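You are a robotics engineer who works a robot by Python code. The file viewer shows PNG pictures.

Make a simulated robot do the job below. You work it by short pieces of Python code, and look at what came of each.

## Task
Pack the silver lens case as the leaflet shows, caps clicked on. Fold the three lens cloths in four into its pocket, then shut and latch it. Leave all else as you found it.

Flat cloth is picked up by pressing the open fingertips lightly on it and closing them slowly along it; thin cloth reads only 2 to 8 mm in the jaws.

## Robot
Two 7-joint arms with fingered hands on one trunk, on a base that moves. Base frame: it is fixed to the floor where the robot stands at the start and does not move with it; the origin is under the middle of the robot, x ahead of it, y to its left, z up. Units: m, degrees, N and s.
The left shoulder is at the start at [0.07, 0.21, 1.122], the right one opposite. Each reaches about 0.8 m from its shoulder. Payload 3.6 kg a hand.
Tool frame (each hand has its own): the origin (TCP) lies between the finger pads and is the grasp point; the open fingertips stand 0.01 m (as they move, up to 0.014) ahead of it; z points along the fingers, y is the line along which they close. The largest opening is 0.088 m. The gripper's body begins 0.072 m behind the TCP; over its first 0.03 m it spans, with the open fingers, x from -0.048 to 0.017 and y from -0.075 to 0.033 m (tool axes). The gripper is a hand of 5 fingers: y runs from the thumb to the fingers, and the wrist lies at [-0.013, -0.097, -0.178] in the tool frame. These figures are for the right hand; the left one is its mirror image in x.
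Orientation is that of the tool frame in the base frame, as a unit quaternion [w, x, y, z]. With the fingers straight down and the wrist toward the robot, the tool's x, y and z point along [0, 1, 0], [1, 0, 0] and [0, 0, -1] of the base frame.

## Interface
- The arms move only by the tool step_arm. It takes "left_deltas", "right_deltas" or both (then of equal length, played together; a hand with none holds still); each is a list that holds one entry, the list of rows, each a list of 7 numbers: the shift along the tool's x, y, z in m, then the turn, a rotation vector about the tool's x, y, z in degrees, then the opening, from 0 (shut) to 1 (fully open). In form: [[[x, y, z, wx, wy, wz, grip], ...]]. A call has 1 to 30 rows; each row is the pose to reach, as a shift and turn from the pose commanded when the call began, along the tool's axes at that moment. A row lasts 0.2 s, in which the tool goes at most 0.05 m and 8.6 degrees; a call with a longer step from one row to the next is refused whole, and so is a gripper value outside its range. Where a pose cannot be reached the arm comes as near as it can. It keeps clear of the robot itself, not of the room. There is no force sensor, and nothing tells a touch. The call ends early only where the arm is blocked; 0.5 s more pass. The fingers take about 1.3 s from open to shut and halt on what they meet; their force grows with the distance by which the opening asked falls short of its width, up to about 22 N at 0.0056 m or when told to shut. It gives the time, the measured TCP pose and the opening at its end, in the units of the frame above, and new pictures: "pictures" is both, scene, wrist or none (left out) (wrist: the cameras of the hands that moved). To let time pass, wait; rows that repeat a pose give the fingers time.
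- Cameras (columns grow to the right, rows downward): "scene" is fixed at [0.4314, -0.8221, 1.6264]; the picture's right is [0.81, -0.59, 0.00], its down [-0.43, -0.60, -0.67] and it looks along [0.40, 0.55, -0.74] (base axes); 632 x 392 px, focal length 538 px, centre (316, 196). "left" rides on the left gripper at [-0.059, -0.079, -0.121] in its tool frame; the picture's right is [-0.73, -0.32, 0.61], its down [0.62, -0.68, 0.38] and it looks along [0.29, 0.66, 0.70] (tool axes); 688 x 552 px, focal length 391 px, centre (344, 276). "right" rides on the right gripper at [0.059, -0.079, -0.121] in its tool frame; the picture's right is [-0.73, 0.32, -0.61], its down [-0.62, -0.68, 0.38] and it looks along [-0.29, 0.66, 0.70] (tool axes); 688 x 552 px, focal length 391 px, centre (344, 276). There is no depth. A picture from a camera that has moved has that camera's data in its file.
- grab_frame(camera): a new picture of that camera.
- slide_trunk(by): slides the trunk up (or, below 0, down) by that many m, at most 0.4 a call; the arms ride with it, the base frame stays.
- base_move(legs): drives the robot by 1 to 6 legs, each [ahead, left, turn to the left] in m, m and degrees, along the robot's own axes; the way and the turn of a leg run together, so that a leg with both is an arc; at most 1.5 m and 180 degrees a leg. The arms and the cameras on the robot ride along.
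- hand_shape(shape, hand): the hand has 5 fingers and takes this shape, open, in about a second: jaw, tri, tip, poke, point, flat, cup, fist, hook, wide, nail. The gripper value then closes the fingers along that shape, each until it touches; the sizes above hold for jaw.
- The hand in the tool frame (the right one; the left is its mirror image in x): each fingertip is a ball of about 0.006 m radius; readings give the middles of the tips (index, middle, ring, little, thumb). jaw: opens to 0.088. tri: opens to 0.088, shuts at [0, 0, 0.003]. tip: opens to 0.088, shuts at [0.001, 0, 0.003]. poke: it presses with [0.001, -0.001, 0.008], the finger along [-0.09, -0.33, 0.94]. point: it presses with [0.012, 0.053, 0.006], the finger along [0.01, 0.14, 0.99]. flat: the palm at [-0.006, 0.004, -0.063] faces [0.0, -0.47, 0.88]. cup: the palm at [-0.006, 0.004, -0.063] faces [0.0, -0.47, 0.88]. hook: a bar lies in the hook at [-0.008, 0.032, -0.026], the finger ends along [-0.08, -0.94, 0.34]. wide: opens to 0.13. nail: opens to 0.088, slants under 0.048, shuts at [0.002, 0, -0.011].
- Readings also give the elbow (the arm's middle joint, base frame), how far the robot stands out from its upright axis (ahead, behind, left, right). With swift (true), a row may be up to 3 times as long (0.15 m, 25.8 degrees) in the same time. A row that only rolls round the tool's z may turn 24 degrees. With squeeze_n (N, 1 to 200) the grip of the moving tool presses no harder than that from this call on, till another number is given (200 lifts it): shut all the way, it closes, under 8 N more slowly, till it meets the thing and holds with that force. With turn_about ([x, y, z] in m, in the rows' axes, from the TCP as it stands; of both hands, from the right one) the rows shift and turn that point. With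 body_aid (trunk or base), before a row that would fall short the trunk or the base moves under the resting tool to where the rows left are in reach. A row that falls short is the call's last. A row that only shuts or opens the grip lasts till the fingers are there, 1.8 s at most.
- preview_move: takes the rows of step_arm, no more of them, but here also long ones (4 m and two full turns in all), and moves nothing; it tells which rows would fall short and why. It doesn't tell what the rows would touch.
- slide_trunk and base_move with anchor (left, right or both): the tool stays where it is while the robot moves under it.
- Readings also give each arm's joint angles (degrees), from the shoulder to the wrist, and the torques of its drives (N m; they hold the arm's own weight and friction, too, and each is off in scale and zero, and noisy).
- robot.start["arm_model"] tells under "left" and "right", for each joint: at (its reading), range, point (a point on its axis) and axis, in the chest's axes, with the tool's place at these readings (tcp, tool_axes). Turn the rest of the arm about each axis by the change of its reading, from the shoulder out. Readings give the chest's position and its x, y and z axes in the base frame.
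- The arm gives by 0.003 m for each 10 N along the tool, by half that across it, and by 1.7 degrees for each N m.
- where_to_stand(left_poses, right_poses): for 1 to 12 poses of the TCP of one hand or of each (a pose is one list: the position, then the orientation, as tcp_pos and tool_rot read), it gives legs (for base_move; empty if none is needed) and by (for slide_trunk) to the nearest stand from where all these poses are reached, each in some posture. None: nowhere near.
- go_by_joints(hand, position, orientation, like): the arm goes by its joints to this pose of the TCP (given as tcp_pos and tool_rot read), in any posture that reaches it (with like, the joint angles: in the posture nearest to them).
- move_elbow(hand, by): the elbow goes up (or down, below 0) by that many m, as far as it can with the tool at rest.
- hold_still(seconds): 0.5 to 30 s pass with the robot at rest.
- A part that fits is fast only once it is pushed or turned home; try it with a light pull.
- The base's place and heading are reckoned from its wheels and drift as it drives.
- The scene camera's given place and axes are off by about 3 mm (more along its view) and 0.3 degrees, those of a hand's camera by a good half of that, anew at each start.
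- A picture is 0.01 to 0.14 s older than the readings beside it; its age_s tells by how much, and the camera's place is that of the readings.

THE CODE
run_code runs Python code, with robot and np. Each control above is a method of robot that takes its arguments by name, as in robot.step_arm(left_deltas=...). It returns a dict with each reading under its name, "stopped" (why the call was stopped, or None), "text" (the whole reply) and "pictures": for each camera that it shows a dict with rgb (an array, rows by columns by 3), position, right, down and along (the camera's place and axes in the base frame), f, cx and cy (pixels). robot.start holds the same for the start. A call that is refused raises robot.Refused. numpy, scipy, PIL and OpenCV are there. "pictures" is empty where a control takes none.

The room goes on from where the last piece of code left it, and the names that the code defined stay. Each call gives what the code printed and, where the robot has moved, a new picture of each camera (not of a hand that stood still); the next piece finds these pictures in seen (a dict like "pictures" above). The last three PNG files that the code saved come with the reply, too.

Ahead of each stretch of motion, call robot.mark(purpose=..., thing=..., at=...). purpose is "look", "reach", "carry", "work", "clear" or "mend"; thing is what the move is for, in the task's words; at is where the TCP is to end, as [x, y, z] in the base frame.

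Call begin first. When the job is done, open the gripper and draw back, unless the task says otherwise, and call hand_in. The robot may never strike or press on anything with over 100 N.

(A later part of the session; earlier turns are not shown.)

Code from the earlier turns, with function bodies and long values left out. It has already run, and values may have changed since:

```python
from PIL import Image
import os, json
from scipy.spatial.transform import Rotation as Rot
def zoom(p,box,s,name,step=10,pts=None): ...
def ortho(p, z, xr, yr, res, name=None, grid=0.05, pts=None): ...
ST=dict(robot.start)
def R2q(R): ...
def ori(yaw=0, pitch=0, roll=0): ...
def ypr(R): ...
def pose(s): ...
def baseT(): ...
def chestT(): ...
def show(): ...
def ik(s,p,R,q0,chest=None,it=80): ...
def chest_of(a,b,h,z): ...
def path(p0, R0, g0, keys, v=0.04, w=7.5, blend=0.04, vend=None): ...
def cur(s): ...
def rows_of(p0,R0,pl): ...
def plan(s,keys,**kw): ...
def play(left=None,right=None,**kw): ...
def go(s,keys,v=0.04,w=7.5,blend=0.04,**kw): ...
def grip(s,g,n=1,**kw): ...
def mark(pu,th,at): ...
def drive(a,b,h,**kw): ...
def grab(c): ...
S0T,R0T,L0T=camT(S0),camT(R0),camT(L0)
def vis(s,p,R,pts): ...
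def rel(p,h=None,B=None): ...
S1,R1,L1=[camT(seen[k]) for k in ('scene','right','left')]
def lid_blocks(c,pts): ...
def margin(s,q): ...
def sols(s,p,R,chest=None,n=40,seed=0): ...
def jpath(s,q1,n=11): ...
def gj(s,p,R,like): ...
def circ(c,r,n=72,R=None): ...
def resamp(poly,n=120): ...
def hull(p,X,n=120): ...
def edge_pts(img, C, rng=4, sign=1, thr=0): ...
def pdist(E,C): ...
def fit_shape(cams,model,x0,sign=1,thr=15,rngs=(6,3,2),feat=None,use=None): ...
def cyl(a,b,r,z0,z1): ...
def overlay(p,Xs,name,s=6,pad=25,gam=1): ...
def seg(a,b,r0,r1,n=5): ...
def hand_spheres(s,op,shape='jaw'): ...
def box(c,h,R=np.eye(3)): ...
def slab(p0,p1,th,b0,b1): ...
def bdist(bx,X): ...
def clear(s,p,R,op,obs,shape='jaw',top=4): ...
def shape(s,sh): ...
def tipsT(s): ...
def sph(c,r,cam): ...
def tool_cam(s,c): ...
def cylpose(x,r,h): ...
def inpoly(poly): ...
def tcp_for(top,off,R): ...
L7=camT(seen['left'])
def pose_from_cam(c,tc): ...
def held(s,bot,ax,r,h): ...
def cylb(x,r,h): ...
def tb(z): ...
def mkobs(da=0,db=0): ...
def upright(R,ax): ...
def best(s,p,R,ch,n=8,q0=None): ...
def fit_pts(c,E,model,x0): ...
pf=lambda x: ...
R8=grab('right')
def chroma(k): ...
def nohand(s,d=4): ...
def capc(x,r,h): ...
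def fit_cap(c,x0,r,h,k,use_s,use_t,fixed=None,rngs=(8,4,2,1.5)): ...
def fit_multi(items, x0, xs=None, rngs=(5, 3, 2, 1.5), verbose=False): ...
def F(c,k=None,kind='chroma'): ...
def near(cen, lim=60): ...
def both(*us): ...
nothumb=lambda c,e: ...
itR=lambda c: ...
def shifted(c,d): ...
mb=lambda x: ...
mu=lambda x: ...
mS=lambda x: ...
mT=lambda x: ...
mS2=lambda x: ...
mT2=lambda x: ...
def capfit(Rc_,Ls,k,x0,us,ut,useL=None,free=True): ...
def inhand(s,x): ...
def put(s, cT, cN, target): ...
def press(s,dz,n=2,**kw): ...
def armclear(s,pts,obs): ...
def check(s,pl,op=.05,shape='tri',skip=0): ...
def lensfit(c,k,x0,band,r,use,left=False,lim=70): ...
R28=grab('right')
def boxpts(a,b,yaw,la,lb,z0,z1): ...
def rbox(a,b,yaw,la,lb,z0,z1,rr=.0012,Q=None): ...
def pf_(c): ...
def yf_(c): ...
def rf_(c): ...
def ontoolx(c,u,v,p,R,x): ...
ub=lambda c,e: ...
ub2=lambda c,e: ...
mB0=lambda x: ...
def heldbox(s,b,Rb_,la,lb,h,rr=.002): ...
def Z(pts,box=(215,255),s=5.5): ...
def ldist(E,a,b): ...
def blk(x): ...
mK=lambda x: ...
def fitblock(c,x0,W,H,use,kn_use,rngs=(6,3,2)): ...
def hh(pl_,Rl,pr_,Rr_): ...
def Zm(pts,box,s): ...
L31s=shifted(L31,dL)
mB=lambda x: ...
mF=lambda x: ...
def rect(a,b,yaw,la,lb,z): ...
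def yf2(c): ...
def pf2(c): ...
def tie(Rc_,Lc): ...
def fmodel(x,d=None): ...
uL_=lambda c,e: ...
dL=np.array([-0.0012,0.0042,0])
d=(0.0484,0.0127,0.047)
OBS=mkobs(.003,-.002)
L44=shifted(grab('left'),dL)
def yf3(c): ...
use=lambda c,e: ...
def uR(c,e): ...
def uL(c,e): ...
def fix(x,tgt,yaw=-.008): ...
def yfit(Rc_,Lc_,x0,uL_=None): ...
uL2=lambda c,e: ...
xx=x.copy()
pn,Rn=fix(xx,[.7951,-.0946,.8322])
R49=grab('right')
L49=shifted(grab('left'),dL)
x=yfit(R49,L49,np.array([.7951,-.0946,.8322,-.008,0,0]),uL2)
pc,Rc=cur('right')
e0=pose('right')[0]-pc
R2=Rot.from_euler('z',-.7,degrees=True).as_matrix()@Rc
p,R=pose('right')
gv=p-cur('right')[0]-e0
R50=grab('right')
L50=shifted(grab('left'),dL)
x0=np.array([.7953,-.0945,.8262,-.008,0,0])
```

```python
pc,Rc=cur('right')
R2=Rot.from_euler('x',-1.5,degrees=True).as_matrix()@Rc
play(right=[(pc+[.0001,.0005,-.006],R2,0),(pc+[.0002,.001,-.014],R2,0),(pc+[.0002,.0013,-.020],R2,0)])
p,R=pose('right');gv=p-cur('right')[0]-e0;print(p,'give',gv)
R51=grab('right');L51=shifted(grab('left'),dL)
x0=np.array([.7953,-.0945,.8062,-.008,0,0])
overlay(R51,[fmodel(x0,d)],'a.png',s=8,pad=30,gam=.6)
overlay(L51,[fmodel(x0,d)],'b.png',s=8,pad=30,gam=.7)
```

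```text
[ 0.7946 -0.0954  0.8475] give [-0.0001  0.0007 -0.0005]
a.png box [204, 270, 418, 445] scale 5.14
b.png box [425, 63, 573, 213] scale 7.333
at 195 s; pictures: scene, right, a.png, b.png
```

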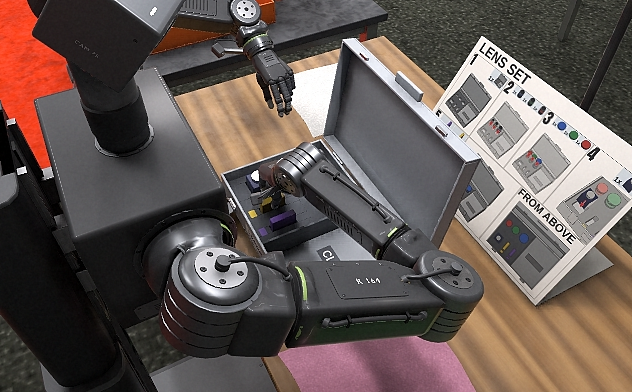

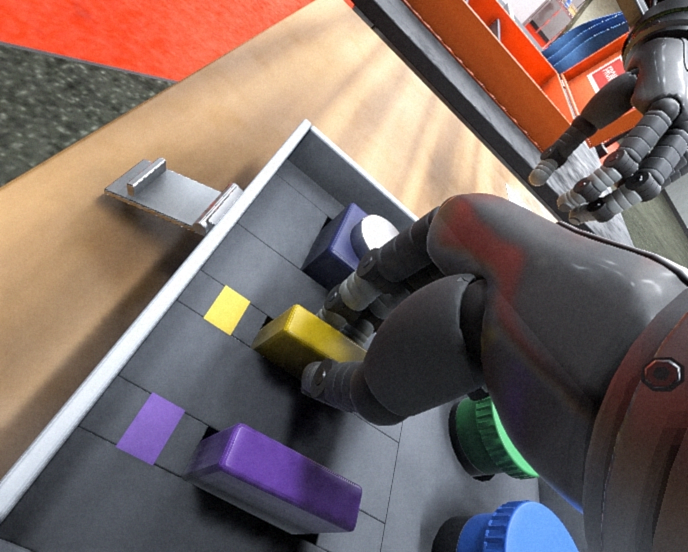

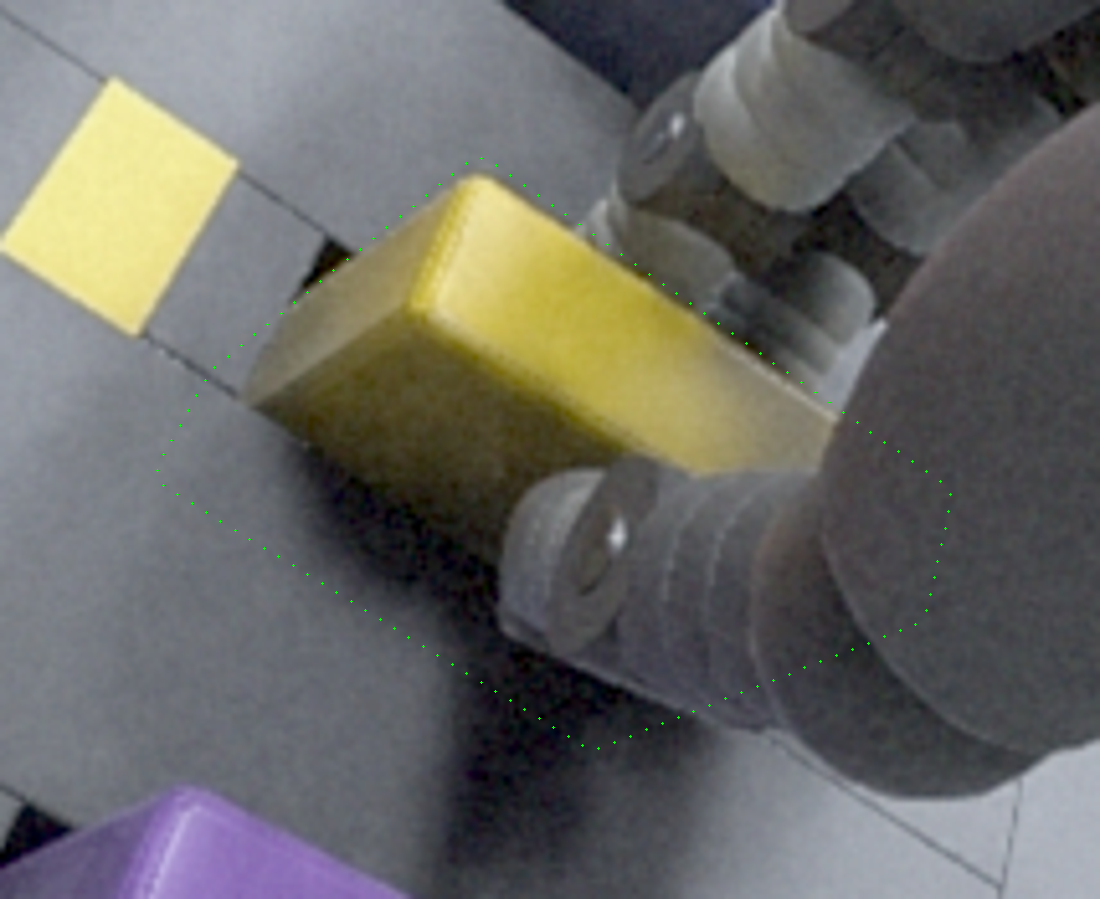

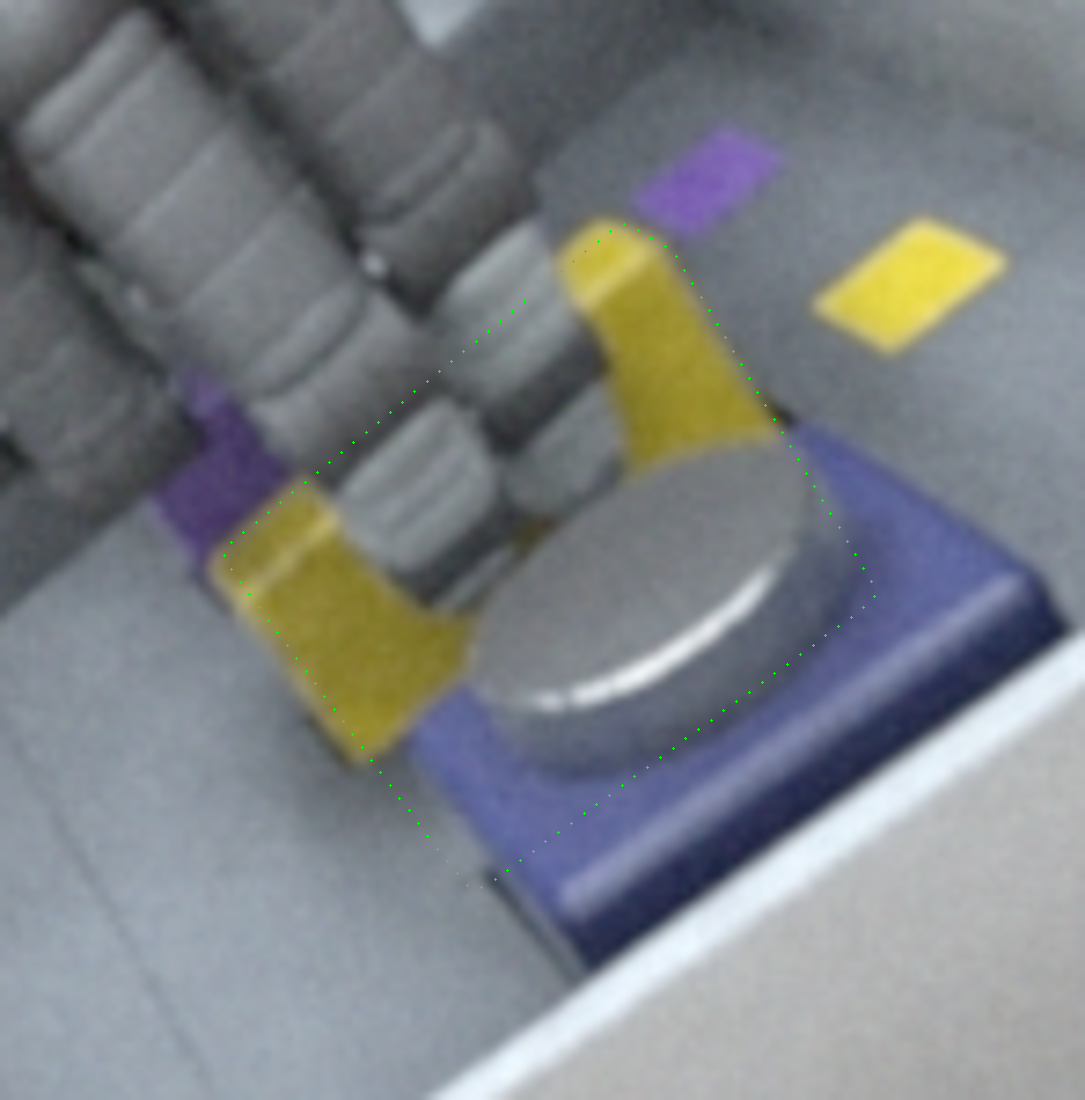

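```python
ortho(S0T,.801,(.62,1.36),(-.95,.40),.001,'a.png')
ortho(R0T,.801,(.62,1.36),(-.95,.40),.001,'b.png')
ortho(L0T,.801,(.62,1.36),(-.95,.40),.001,'c.png')
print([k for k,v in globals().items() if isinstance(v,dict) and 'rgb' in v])
```

```text
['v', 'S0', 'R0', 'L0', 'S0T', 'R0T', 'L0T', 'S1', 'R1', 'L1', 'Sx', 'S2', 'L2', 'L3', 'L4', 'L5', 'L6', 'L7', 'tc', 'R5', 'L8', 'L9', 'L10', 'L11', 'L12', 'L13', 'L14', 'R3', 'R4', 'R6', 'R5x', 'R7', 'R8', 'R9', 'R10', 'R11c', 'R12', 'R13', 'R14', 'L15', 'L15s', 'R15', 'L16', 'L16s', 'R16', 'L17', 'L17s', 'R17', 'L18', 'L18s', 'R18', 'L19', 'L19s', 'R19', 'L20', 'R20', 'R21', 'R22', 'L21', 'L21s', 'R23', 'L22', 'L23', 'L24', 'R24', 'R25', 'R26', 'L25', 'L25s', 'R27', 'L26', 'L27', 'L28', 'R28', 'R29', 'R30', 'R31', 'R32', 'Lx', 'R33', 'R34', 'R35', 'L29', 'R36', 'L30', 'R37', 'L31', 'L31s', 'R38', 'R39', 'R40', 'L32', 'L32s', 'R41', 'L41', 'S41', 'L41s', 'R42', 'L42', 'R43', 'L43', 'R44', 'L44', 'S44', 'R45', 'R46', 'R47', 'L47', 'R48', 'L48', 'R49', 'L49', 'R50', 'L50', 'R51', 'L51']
at 195 s; pictures: a.png, b.png, c.png
```

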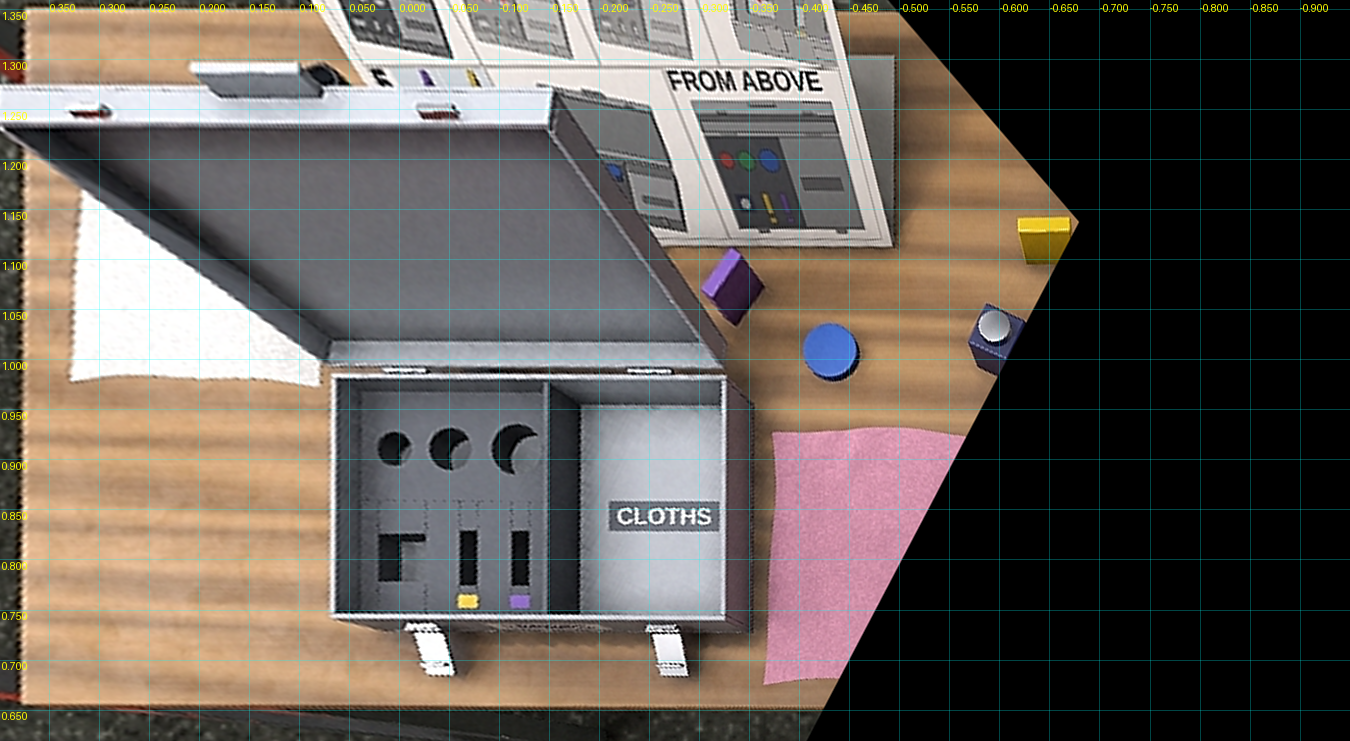

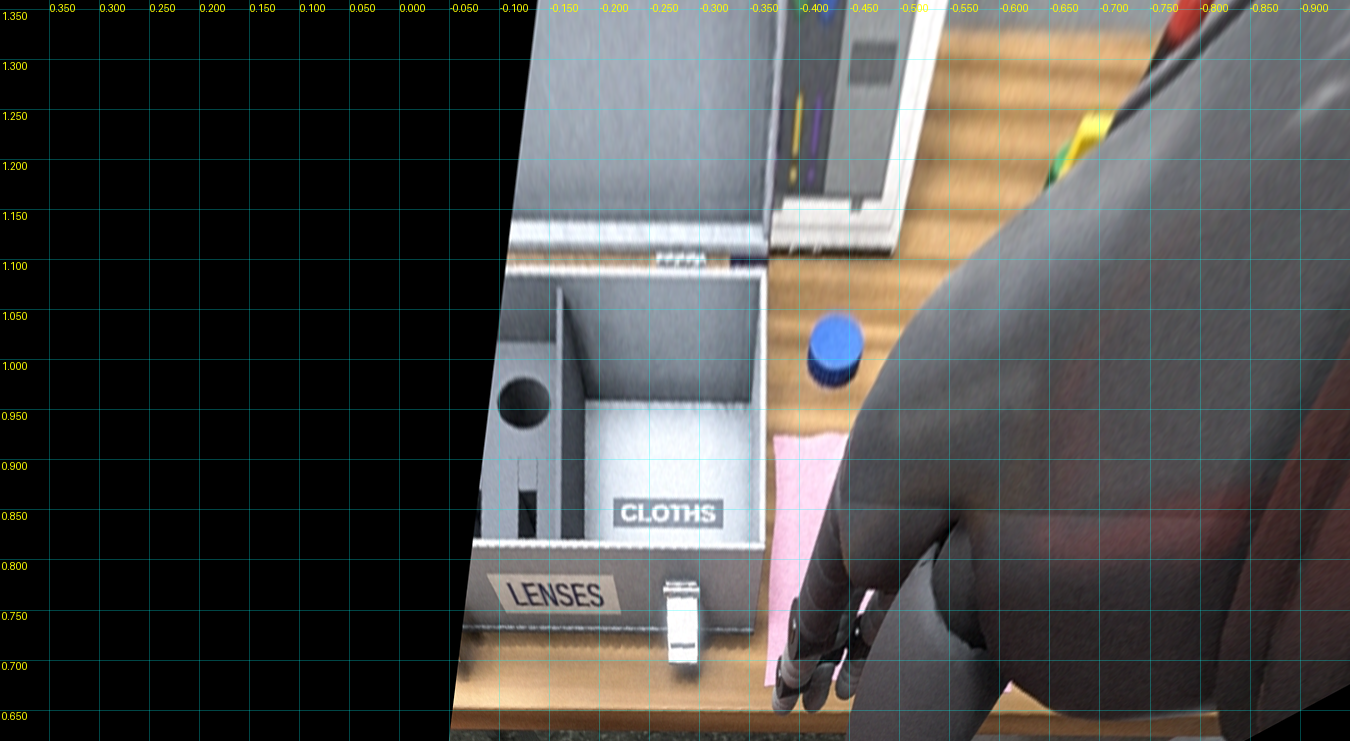

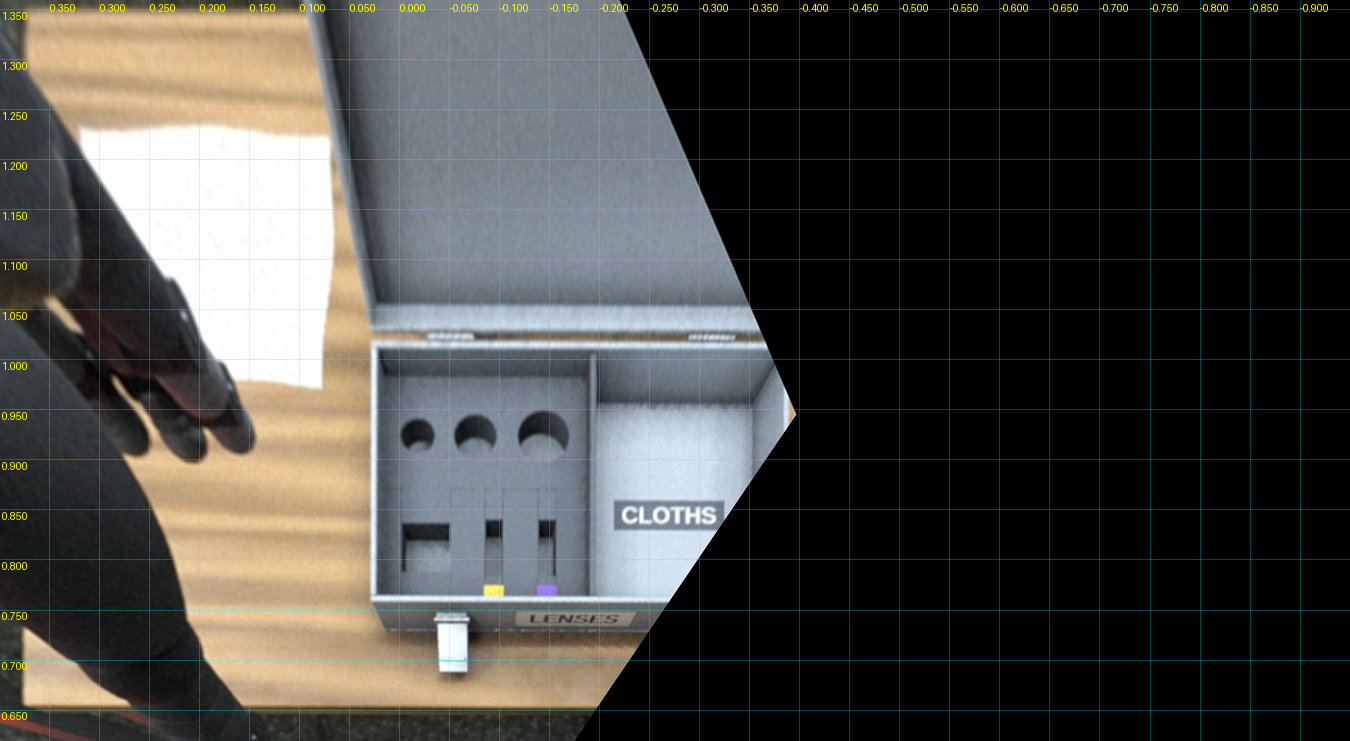

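```python
def cmask(im,col):
    f=im.astype(float);s=f.sum(2)+1;r,g,b=f[...,0]/s,f[...,1]/s,f[...,2]/s
    if col=='pink': return (r>g+.035)&(b>g+.012)&(s>300)&(r>b-.02)
    if col=='green': return (g>r+.02)&(g>b+.015)&(s>300)&(g<.45)
    if col=='white': return (s>560)&(np.abs(r-b)<.04)
REG={'pink':((.66,.95),(-.64,-.36)),'green':((.66,.95),(-.91,-.63)),'white':((.96,1.25),(.05,.34))}
names=[k for k,v in globals().items() if isinstance(v,dict) and 'rgb' in v and k not in('v','S0','R0','L0','tc')]
for col,(ar,br) in REG.items():
    sc=[]
    for k in names:
        im=ortho(globals()[k],.802,ar,br,.004);sc.append((round(cmask(im,col).sum()*.004**2/.0625,2),k))
    print(col,sorted(sc)[::-1][:8])
```

```text
pink [(np.float64(0.89), 'R1'), (np.float64(0.71), 'L7'), (np.float64(0.56), 'L8'), (np.float64(0.53), 'S1'), (np.float64(0.52), 'S2'), (np.float64(0.52), 'S0T'), (np.float64(0.49), 'R7'), (np.float64(0.46), 'Sx')]
green [(np.float64(1.04), 'L44'), (np.float64(1.03), 'L31s'), (np.float64(1.02), 'L31'), (np.float64(0.77), 'L7'), (np.float64(0.62), 'R1'), (np.float64(0.49), 'L8'), (np.float64(0.31), 'L43'), (np.float64(0.29), 'L41s')]
white [(np.float64(0.84), 'L1'), (np.float64(0.7), 'L0T'), (np.float64(0.68), 'R8'), (np.float64(0.66), 'R28'), (np.float64(0.65), 'R26'), (np.float64(0.64), 'R27'), (np.float64(0.61), 'R9'), (np.float64(0.59), 'R22')]
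at 195 s; pictures: none, as the robot has not moved
```

```python
def multi(cs,z,ar,br,res,name,grid=.05):
    ims=[]
    for c in cs:
        ortho(c,z,ar,br,res,'_t.png',grid);ims.append(np.array(Image.open('_t.png')))
    os.remove('_t.png')
    Image.fromarray(np.concatenate(ims,1)).save(name)
import os
multi([R1,L7],.802,(.62,1.0),(-.95,-.33),.0009,'a.png')
multi([L44,L31s],.802,(.62,1.0),(-.95,-.33),.0009,'b.png')
multi([L1,R8,R28],.802,(.93,1.3),(.02,.40),.0009,'c.png')
```

```text
at 195 s; pictures: a.png, b.png, c.png
```

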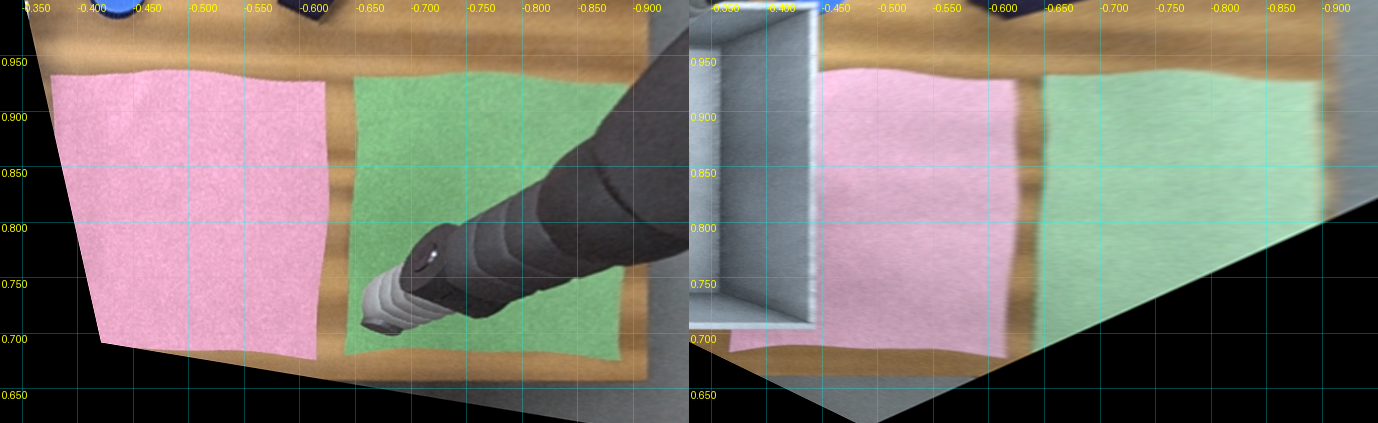

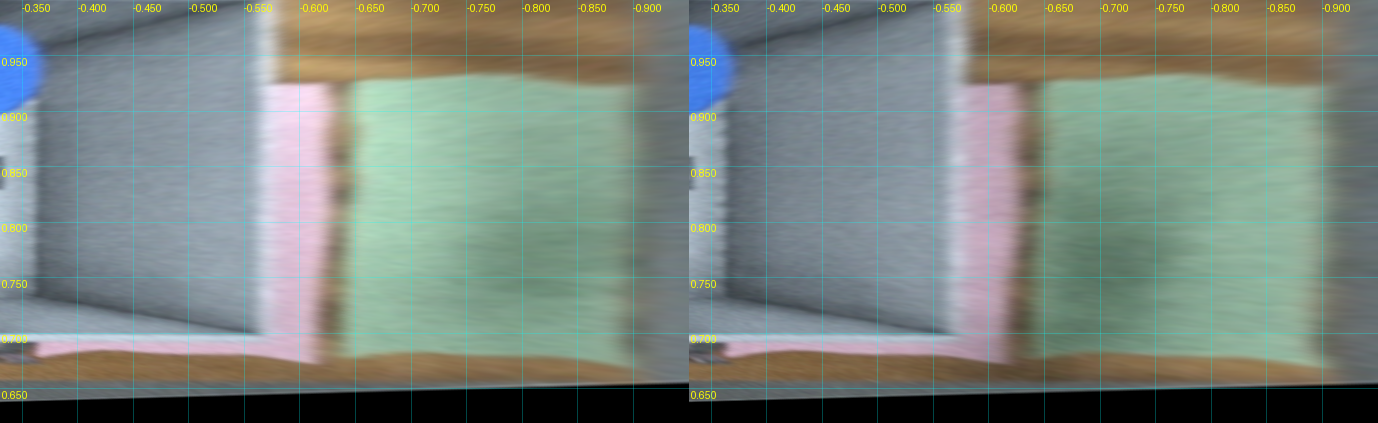

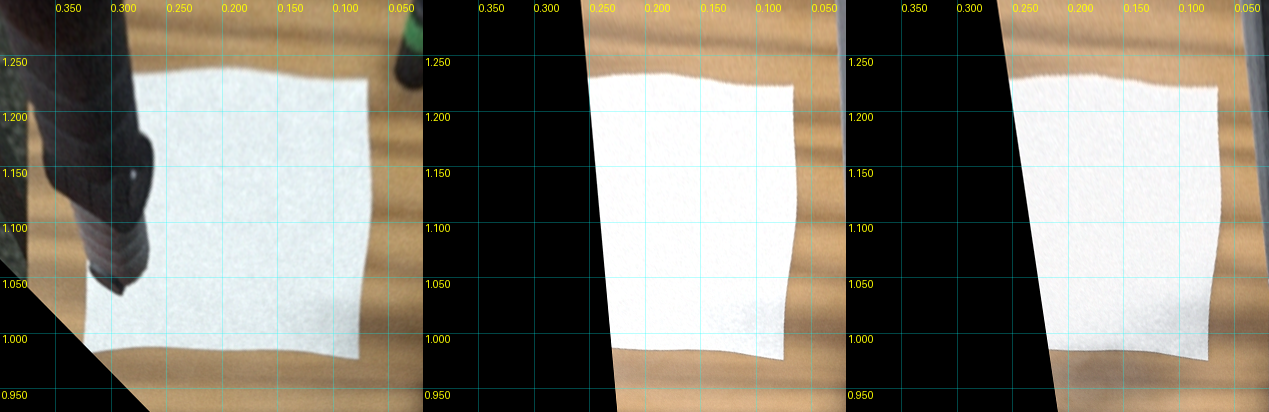

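```python
def body(s,p,R,pts,op,shape='tri'):
    H=np.concatenate(list(hand_spheres(s,op,shape).values()));H=np.c_[H[:,:3]@R.T+p,H[:,3]]
    A=np.array(seg(pts[1],pts[3],.06,.07,6)+seg(pts[3],pts[5],.065,.05,6));return H,A
def sdist(A,B): return float((np.linalg.norm(A[:,None,:3]-B[None,:,:3],axis=2)-A[:,None,3]-B[None,:,3]).min())
def dual(plL,plR,ch=None,q0=None,obs=None,verbose=False,notable=True,shape='tri'):
    ch=ch or chestT();obs=dict(obs or OBS);obs['wall']=box([.8,-1.14,1],[1,.05,1])
    ob2={k:v for k,v in obs.items() if k!='table'} if notable else obs
    cb=box(ch[0]+ch[1]@np.array([0,0,0.]),[.12,.14,.08],ch[1])
    q={s:np.array(q0[s] if q0 else ST[s+'_joint angles'],float) for s in ('left','right')}
    n=max(len(plL),len(plR));pl={'left':list(plL)+[plL[-1]]*(n-len(plL)),'right':list(plR)+[plR[-1]]*(n-len(plR))}
    W={}
    def rec(k,v):
        if k not in W or v[0]<W[k][0]: W[k]=v
    for i in range(n):
        B={};el={}
        for s in q:
            p,R,g=pl[s][i];p=np.asarray(p,float);q[s],e,pts=ik(s,p,R,q[s],ch);H,A=body(s,p,R,pts,g*.088,shape);B[s]=(H,A);el[s]=pts[3]
            rec(s[0]+' err',(-round(e,4),i));rec(s[0]+' marg',(round(margin(s,q[s]),1),i))
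            for nme,b in ob2.items(): rec(s[0]+' hand',(round(float((bdist(b,H[:,:3])-H[:,3]).min()),3),nme,i))
            for nme,b in obs.items(): rec(s[0]+' arm',(round(float((bdist(b,A[:,:3])-A[:,3]).min()),3),nme,i))
            X=np.r_[H,A[6:]];rec(s[0]+' chest',(round(float((bdist(cb,X[:,:3])-X[:,3]).min()),3),i))
        rec('hh',(round(sdist(B['left'][0],B['right'][0]),3),i));rec('aa',(round(min(sdist(B['left'][1],np.r_[B['right'][0],B['right'][1]]),sdist(B['left'][0],B['right'][1])),3),i))
        if verbose: print(i,q['left'].round(0),el['left'].round(2),q['right'].round(0),el['right'].round(2))
    print(' ',W);print('  end q',q['left'].round(0),el['left'].round(2),q['right'].round(0),el['right'].round(2))
    return q
def seq(start,keys,**kw): return path(np.array(start[0],float),start[1],start[2],keys,**kw)
def stand_test(a,b,z=1.122,h=0,yw=80):
    ch=chest_of(a,b,h,z);B=baseT();dlt=np.array([a-B[0],b-B[1],z-chestT()[0][2]])
    sL=(pose('left')[0]+dlt,pose('left')[1],.5);sR=(pose('right')[0]+dlt+[0,0,.06],pose('right')[1],.3)
    q=None
    def step(name,kL,kR):
        nonlocal q,sL,sR
        a_=seq(sL,kL);b_=seq(sR,kR);print(name);q=dual(a_,b_,ch,q);sL=a_[-1];sR=b_[-1]
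    step('to pink',[([.705,-.42,.90],ori(-yw),.5),([.705,-.493,.81],ori(-yw),.5)],[([.90,-.46,.90],ori(yw),.5),([.905,-.497,.81],ori(yw),.5)])
    step('lift, lay',[([.705,-.493,.96],None,0),([.705,-.53,.82],None,0)],[([.905,-.497,.96],None,0),([.905,-.53,.82],None,0)])
    step('fold2',[([.76,-.40,.88],ori(-45),.5),([.805,-.425,.81],ori(-30),.5)],[([.85,-.53,.88],ori(45),.5),([.805,-.515,.81],ori(30),.5)])
    step('pocket',[([.805,-.425,1.0],None,0),([.90,-.225,1.0],None,0),([.90,-.225,.94],None,0),([.80,-.225,.83],None,0),([.80,-.225,.90],None,0)],[([.805,-.515,1.0],None,0),([.90,-.315,1.0],None,0),([.90,-.315,.94],None,0),([.80,-.315,.83],None,0),([.80,-.315,.90],None,0)])
    step('to green',[([.72,-.60,.90],ori(-60),.5),([.705,-.768,.81],ori(-yw),.5)],[([.88,-.70,.90],ori(60),.5),([.905,-.772,.81],ori(yw),.5)])
    step('lift',[([.705,-.768,.96],None,0),([.705,-.5,.96],None,0)],[([.905,-.772,.96],None,0),([.905,-.5,.96],None,0)])
for st in [(.38,-.45),(.40,-.52)]:
    print('=====',st);stand_test(*st)
```

```text
===== (0.38, -0.45)
to pink
  {'l err': (-0.0001, 3), 'l marg': (5.8, 6), 'l hand': (0.029, 'caseF', 1), 'l arm': (0.093, 'caseF', 11), 'l chest': (0.105, 7), 'r err': (-0.0001, 0), 'r marg': (18.2, 0), 'r hand': (0.041, 'caseR', 2), 'r arm': (0.138, 'table', 10), 'r chest': (0.081, 0), 'hh': (0.037, 3), 'aa': (0.138, 11)}
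  end q [  93.   24. -121.  125.   46.  -33.   44.] [ 0.74 -0.14  1.12] [ 69.  34. -83.  86.  94. -52. -36.] [ 0.7  -0.81  1.03]
lift, lay
  {'l err': (-0.0001, 1), 'l marg': (12.5, 3), 'l hand': (0.086, 'caseF', 0), 'l arm': (0.111, 'caseF', 0), 'l chest': (0.1, 3), 'r err': (-0.0, 0), 'r marg': (18.0, 3), 'r hand': (0.088, 'caseR', 0), 'r arm': (0.148, 'table', 8), 'r chest': (0.233, 0), 'hh': (0.072, 7), 'aa': (0.132, 7)}
  end q [  95.   16. -120.  122.   48.  -33.   49.] [ 0.75 -0.18  1.14] [ 69.  39. -82.  88.  97. -54. -40.] [ 0.69 -0.83  1.03]
fold2
  {'l err': (-0.0, 0), 'l marg': (8.8, 4), 'l hand': (0.028, 'caseR', 5), 'l arm': (0.084, 'caseF', 8), 'l chest': (0.128, 2), 'r err': (-0.0, 0), 'r marg': (15.7, 8), 'r hand': (0.124, 'caseR', 8), 'r arm': (0.138, 'table', 8), 'r chest': (0.17, 8), 'hh': (0.01, 8), 'aa': (0.073, 8)}
  end q [  88.   33. -115.  123.   34.  -58.   82.] [ 0.72 -0.1   1.1 ] [ 63.  46. -88. 126.  33. -65.  59.] [ 0.66 -0.86  1.02]
pocket
  {'l err': (-0.0, 0), 'l marg': (10.0, 18), 'l hand': (0.026, 'div', 15), 'l arm': (0.104, 'caseF', 0), 'l chest': (0.167, 1), 'r err': (-0.0, 0), 'r marg': (1.0, 4), 'r hand': (0.024, 'caseR', 15), 'r arm': (0.121, 'caseF', 15), 'r chest': (0.162, 17), 'hh': (0.01, 0), 'aa': (0.073, 0)}
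  end q [ 103.   78. -114.  134.   63.  -48.   36.] [0.54 0.06 1.13] [ 81.   7. -90. 108.  46. -80.  74.] [ 0.75 -0.67  1.08]
to green
  {'l err': (-0.0001, 12), 'l marg': (1.0, 14), 'l hand': (0.037, 'caseR', 3), 'l arm': (0.104, 'caseF', 15), 'l chest': (0.101, 10), 'r err': (-0.0001, 6), 'r marg': (2.7, 0), 'r hand': (0.037, 'caseR', 1), 'r arm': (0.089, 'wall', 10), 'r chest': (0.168, 0), 'hh': (0.015, 0), 'aa': (0.076, 0)}
  end q [ 70. -22. -97.  72.  59. -49.  21.] [ 0.7  -0.38  1.02] [ 71.  59. -87.  72. 123. -64. -80.] [ 0.62 -0.91  1.07]
lift
  {'l err': (-0.0, 0), 'l marg': (1.2, 0), 'l hand': (0.167, 'caseF', 11), 'l arm': (0.112, 'caseF', 0), 'l chest': (0.1, 6), 'r err': (-0.0, 0), 'r marg': (5.0, 3), 'r hand': (0.121, 'lidR', 11), 'r arm': (0.102, 'wall', 2), 'r chest': (0.246, 11), 'hh': (0.072, 8), 'aa': (0.053, 3)}
  end q [ 81.  29. -78. 131.  75. -66.  23.] [ 0.73 -0.12  1.08] [ 91.  37. -89.  92. 108. -59. -30.] [ 0.71 -0.82  1.13]
===== (0.4, -0.52)
to pink
  {'l err': (-0.0014, 5), 'l marg': (1.0, 5), 'l hand': (0.031, 'caseF', 2), 'l arm': (0.093, 'caseF', 9), 'l chest': (0.089, 6), 'r err': (-0.0001, 0), 'r marg': (19.0, 0), 'r hand': (0.053, 'caseF', 1), 'r arm': (0.138, 'table', 9), 'r chest': (0.082, 0), 'hh': (0.026, 2), 'aa': (0.14, 9)}
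  end q [  91.   40. -123.  135.   45.  -34.   34.] [ 0.72 -0.13  1.11] [ 70.  26. -86.  87.  86. -50. -24.] [ 0.74 -0.84  1.02]
lift, lay
  {'l err': (-0.0001, 1), 'l marg': (1.9, 3), 'l hand': (0.086, 'caseF', 0), 'l arm': (0.111, 'caseF', 0), 'l chest': (0.08, 3), 'r err': (-0.0, 0), 'r marg': (20.1, 3), 'r hand': (0.088, 'caseR', 0), 'r arm': (0.148, 'table', 8), 'r chest': (0.219, 0), 'hh': (0.072, 7), 'aa': (0.139, 6)}
  end q [  93.   31. -121.  133.   45.  -36.   42.] [ 0.74 -0.17  1.12] [ 70.  31. -84.  91.  89. -51. -27.] [ 0.73 -0.86  1.03]
fold2
  {'l err': (-0.0, 0), 'l marg': (1.2, 4), 'l hand': (0.028, 'caseR', 5), 'l arm': (0.084, 'caseF', 8), 'l chest': (0.111, 2), 'r err': (-0.0, 0), 'r marg': (6.6, 8), 'r hand': (0.124, 'caseR', 8), 'r arm': (0.126, 'table', 8), 'r chest': (0.154, 8), 'hh': (0.01, 8), 'aa': (0.073, 8)}
  end q [  86.   48. -116.  132.   30.  -55.   76.] [ 0.69 -0.1   1.1 ] [ 63.  32. -90. 124.  29. -74.  66.] [ 0.71 -0.87  1.  ]
pocket
  {'l err': (-0.0, 0), 'l marg': (5.4, 3), 'l hand': (0.026, 'div', 15), 'l arm': (0.104, 'caseF', 0), 'l chest': (0.148, 1), 'r err': (-0.0, 0), 'r marg': (1.0, 1), 'r hand': (0.024, 'caseR', 15), 'r arm': (0.121, 'caseF', 15), 'r chest': (0.143, 16), 'hh': (0.01, 0), 'aa': (0.073, 0)}
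  end q [ 105.   92. -114.  132.   75.  -47.   14.] [ 0.48 -0.    1.11] [ 87.  -7. -95.  97.  50. -77.  81.] [ 0.77 -0.66  1.1 ]
to green
  {'l err': (-0.0046, 4), 'l marg': (1.0, 3), 'l hand': (0.037, 'caseR', 3), 'l arm': (0.138, 'table', 15), 'l chest': (0.082, 9), 'r err': (-0.0002, 12), 'r marg': (5.2, 0), 'r hand': (0.037, 'caseR', 1), 'r arm': (0.032, 'wall', 11), 'r chest': (0.148, 0), 'hh': (0.015, 0), 'aa': (0.076, 0)}
  end q [  84.  -12. -110.   94.   57.  -41.   43.] [ 0.76 -0.4   1.08] [ 78.  59. -98.  87. 121. -52. -69.] [ 0.65 -0.98  1.08]
lift
  {'l err': (-0.0, 0), 'l marg': (2.4, 11), 'l hand': (0.167, 'caseF', 11), 'l arm': (0.157, 'table', 0), 'l chest': (0.08, 5), 'r err': (-0.0, 0), 'r marg': (15.6, 3), 'r hand': (0.121, 'lidR', 11), 'r arm': (0.033, 'wall', 2), 'r chest': (0.231, 11), 'hh': (0.072, 8), 'aa': (0.076, 3)}
  end q [ 104.   45. -100.  142.   83.  -47.   21.] [ 0.7  -0.11  1.17] [ 98.  28. -98.  93. 109. -50. -20.] [ 0.75 -0.85  1.16]
at 195 s; pictures: none, as the robot has not moved
```

```python
pc,Rc=cur('right')
mark('clear','yellow filter',pc+[0,0,.062])
grip('right',.28)
go('right',[(pc+[0,0,.062],None,.3)],v=.035)
R52=grab('right')
mark('reach','pink lens cloth',[.905,-.497,.83])
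drive(.37,-.45,0);show()
R53=grab('right');L53=grab('left');S53=grab('scene')
Image.fromarray(R52['rgb']).save('a.png');Image.fromarray(R53['rgb']).save('b.png');Image.fromarray(L53['rgb']).save('c.png')
```

```text
left [ 0.7488 -0.1404  0.8995] ypr [-83.9  17.9  -0.1] open 0.0438 tri q [114.5, 89.7, -129.8, 105.6, 143.8, -63.3, -89.7] elb [0.466 0.059 1.116]
right [ 0.6426 -0.3336  0.9101] ypr [87.7  3.4  2.6] open 0.0229 tri q [75.2, 15.7, -86.6, 127.0, 63.9, -59.7, 25.9] elb [ 0.73  -0.725  1.047]
base [ 0.3665 -0.4613  0.05  ] chest z 1.1226 t 200.9 stopped None
at 201 s; pictures: scene, right, left, a.png, b.png, c.png
```

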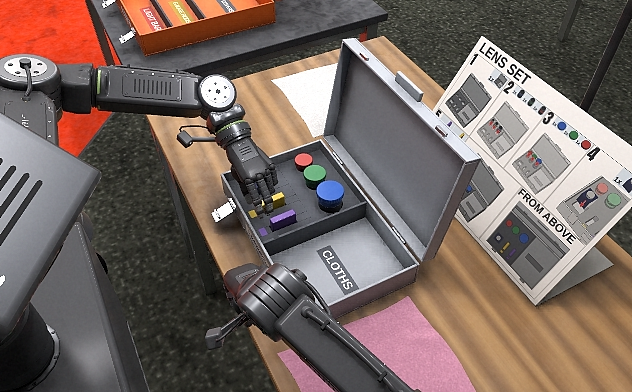

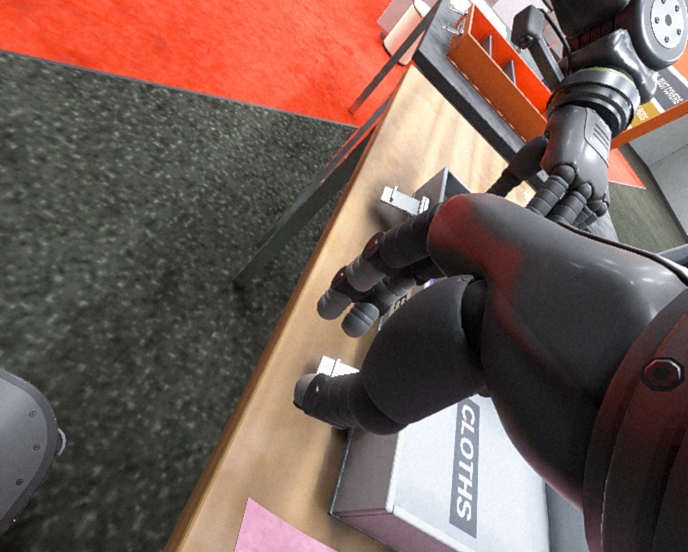

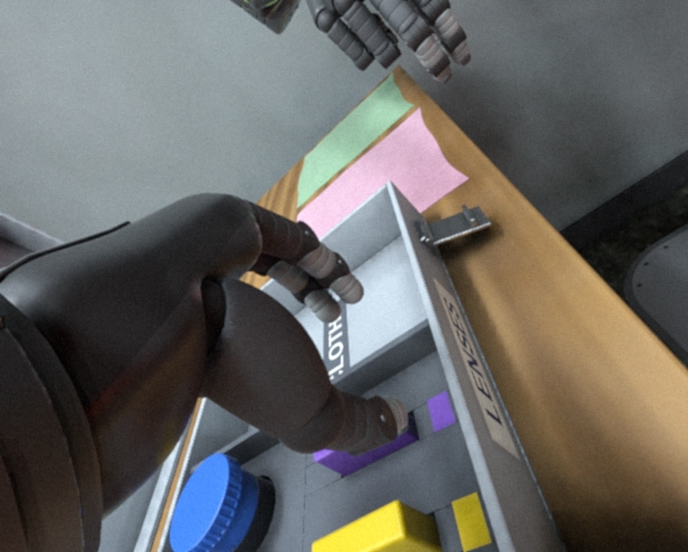

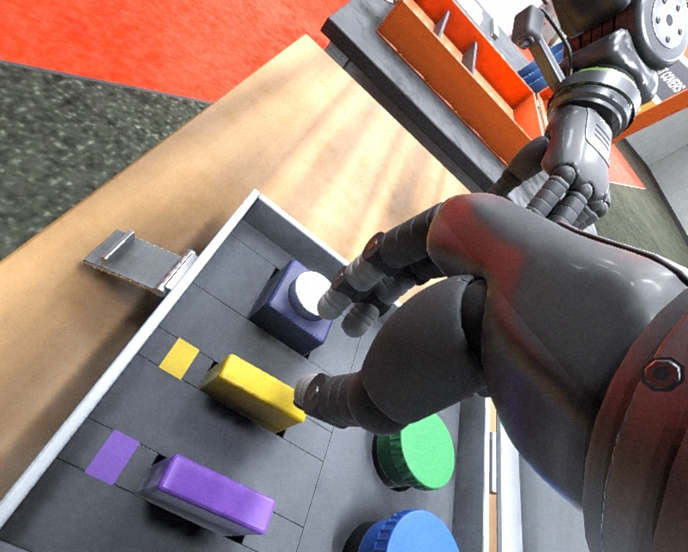

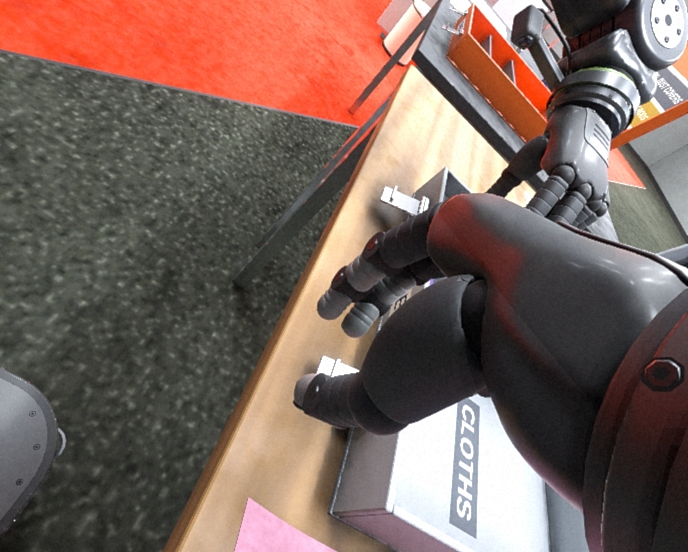

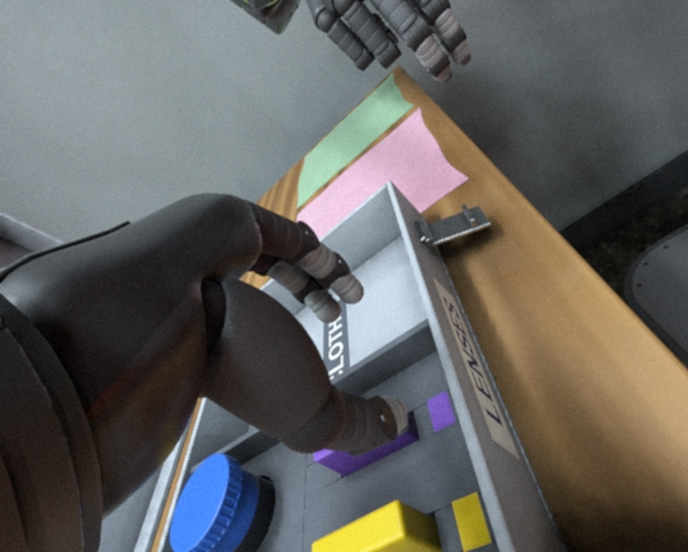

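```python
def prev2(a_,b_):
    n=max(len(a_),len(b_));a_=list(a_)+[a_[-1]]*(n-len(a_));b_=list(b_)+[b_[-1]]*(n-len(b_))
    if n>30:
        ii=np.round(np.linspace(0,n-1,30)).astype(int);a_=[a_[i] for i in ii];b_=[b_[i] for i in ii]
    t=robot.preview_move(left_deltas=[rows_of(*cur('left'),a_)],right_deltas=[rows_of(*cur('right'),b_)])['text'];print(t[:500]);return t
def snap():
    global Rn_,Ln_,Sn_
    return grab('left'),grab('right'),grab('scene')
a_=plan('left',[([.735,-.30,.90],ori(-84,8),.5),([.705,-.46,.895],ori(-85),.55),([.702,-.492,.85],ori(-85),.55)],v=.04)
b_=plan('right',[([.80,-.47,.905],ori(86),.45),([.905,-.497,.885],ori(85),.55),([.907,-.499,.85],ori(85),.55)],v=.04)
print(len(a_),len(b_));dual(a_,b_);t=prev2(a_,b_)
```

```text
11 11
  {'l err': (-0.0002, 7), 'l marg': (4.6, 7), 'l hand': (0.029, 'caseF', 0), 'l arm': (0.13, 'caseF', 10), 'l chest': (0.122, 8), 'r err': (-0.0, 0), 'r marg': (17.5, 0), 'r hand': (0.048, 'caseF', 2), 'r arm': (0.178, 'table', 10), 'r chest': (0.079, 0), 'hh': (0.032, 4), 'aa': (0.142, 7)}
  end q [ 108.   22. -128.  126.   60.  -21.   37.] [ 0.72 -0.15  1.19] [ 73.  31. -82.  82. 100. -58. -43.] [ 0.7  -0.8   1.05]
every row is in reach
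left fingertips at the last pose, as now bent (base frame): [[0.616, -0.615, 0.847], [0.63, -0.616, 0.846], [0.646, -0.582, 0.896], [0.656, -0.582, 0.902], [0.627, -0.559, 0.848]]
right fingertips at the last pose, as now bent (base frame): [[0.824, -0.604, 0.846], [0.838, -0.606, 0.847], [0.846, -0.634, 0.897], [0.855, -0.637, 0.902], [0.822, -0.641, 0.847]]
at 201 s; pictures: scene
```

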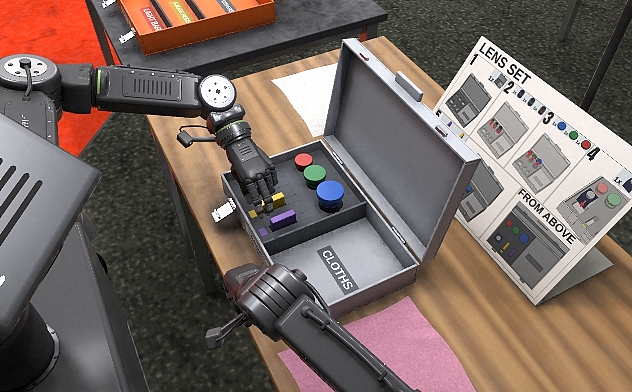

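```python
mark('reach','pink lens cloth',[.907,-.499,.81])
play(left=a_,right=b_);show()
L54,R54,S54=snap()
multi([L54,R54],.802,(.63,1.0),(-.70,-.30),.0007,'a.png')
```

```text
left [ 0.7028 -0.4929  0.8504] ypr [-85.  -0.   0.] open 0.047 tri q [97.1, 28.2, -116.8, 127.1, 64.1, -32.6, 25.5] elb [ 0.719 -0.127  1.145]
right [ 0.9077 -0.4979  0.8499] ypr [85. -0.  0.] open 0.0496 tri q [72.3, 30.9, -79.9, 82.7, 98.2, -59.0, -41.3] elb [ 0.702 -0.803  1.043]
base [ 0.3665 -0.4613  0.05  ] chest z 1.1229 t 204.2 stopped None
at 204 s; pictures: scene, right, left, a.png
```

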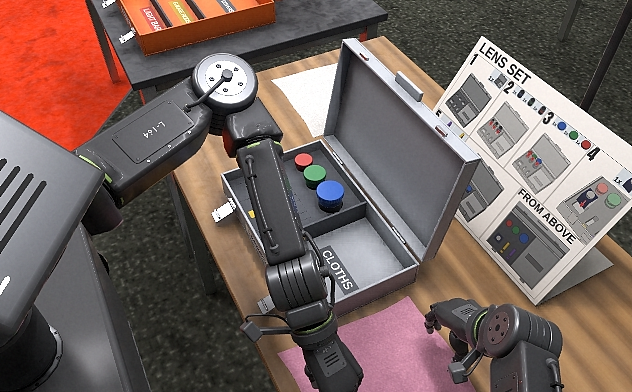

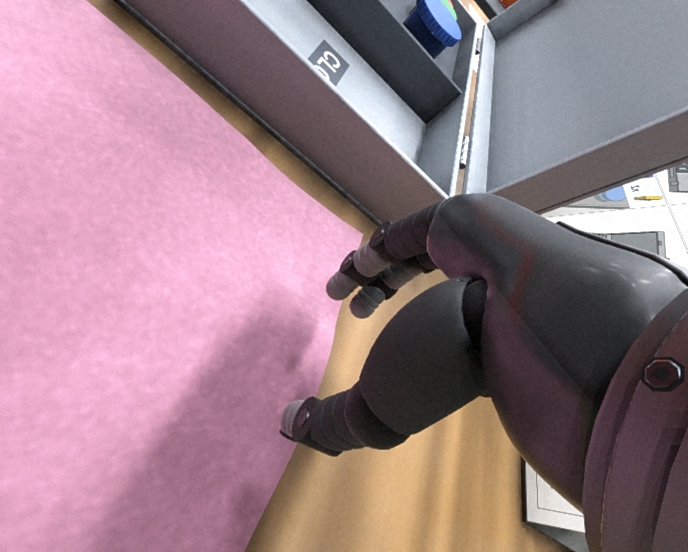

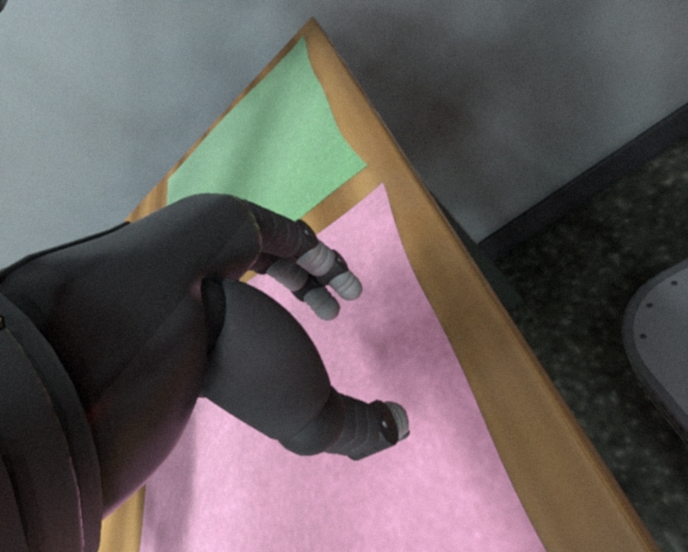

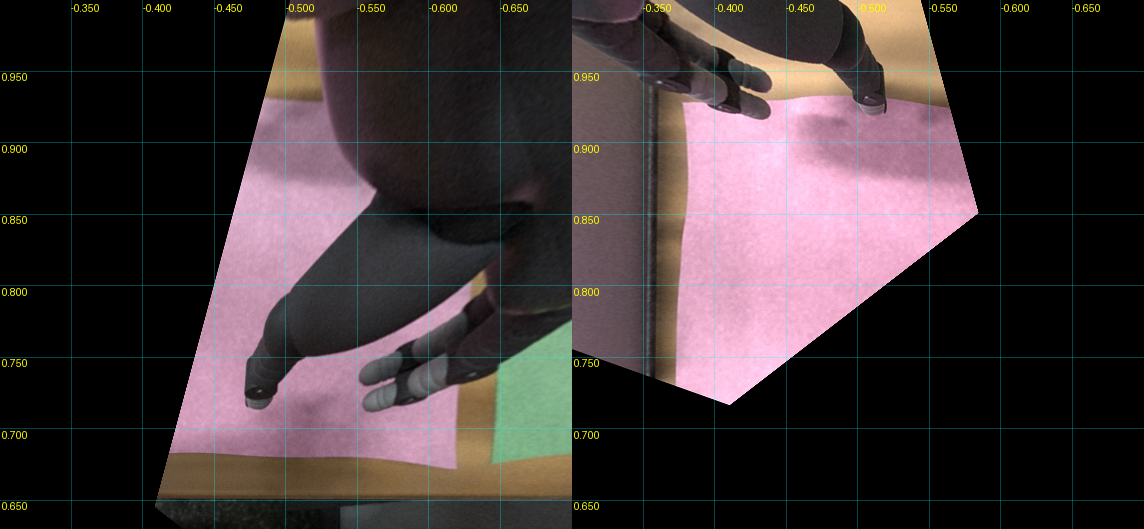

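```python
E0={s:pose(s)[0]-cur(s)[0] for s in ('left','right')}
def give(): 
    for s in ('left','right'): print(s,pose(s)[0],'give',(pose(s)[0]-cur(s)[0]-E0[s]).round(4),'open',ST[s+'_opening'],'tips z',tipsT(s)[[0,1,4],2].round(4))
tL=np.array([.700,-.495,.8115])-E0['left'];tR=np.array([.909,-.504,.8115])-E0['right']
a_=plan('left',[(tL+[0,0,.008],ori(-90,1.3),.55),(tL,None,.55)],v=.016,blend=.004)
b_=plan('right',[(tR+[0,0,.008],ori(87,1.3),.55),(tR,None,.55)],v=.016,blend=.004)
play(left=a_,right=b_);give()
L55,R55,S55=snap()
zoom(L55,(250,220,470,480),4,'a.png',0);zoom(R55,(220,220,440,480),4,'b.png',0)
```

```text
left [ 0.7003 -0.4939  0.8108] give [ 0.0003  0.0011 -0.0007] open 0.047 tips z [0.809  0.8071 0.8092]
right [ 0.9085 -0.5036  0.8111] give [-0.0005  0.0004 -0.0004] open 0.0496 tips z [0.8075 0.8083 0.8073]
at 206 s; pictures: scene, right, left, a.png, b.png
```

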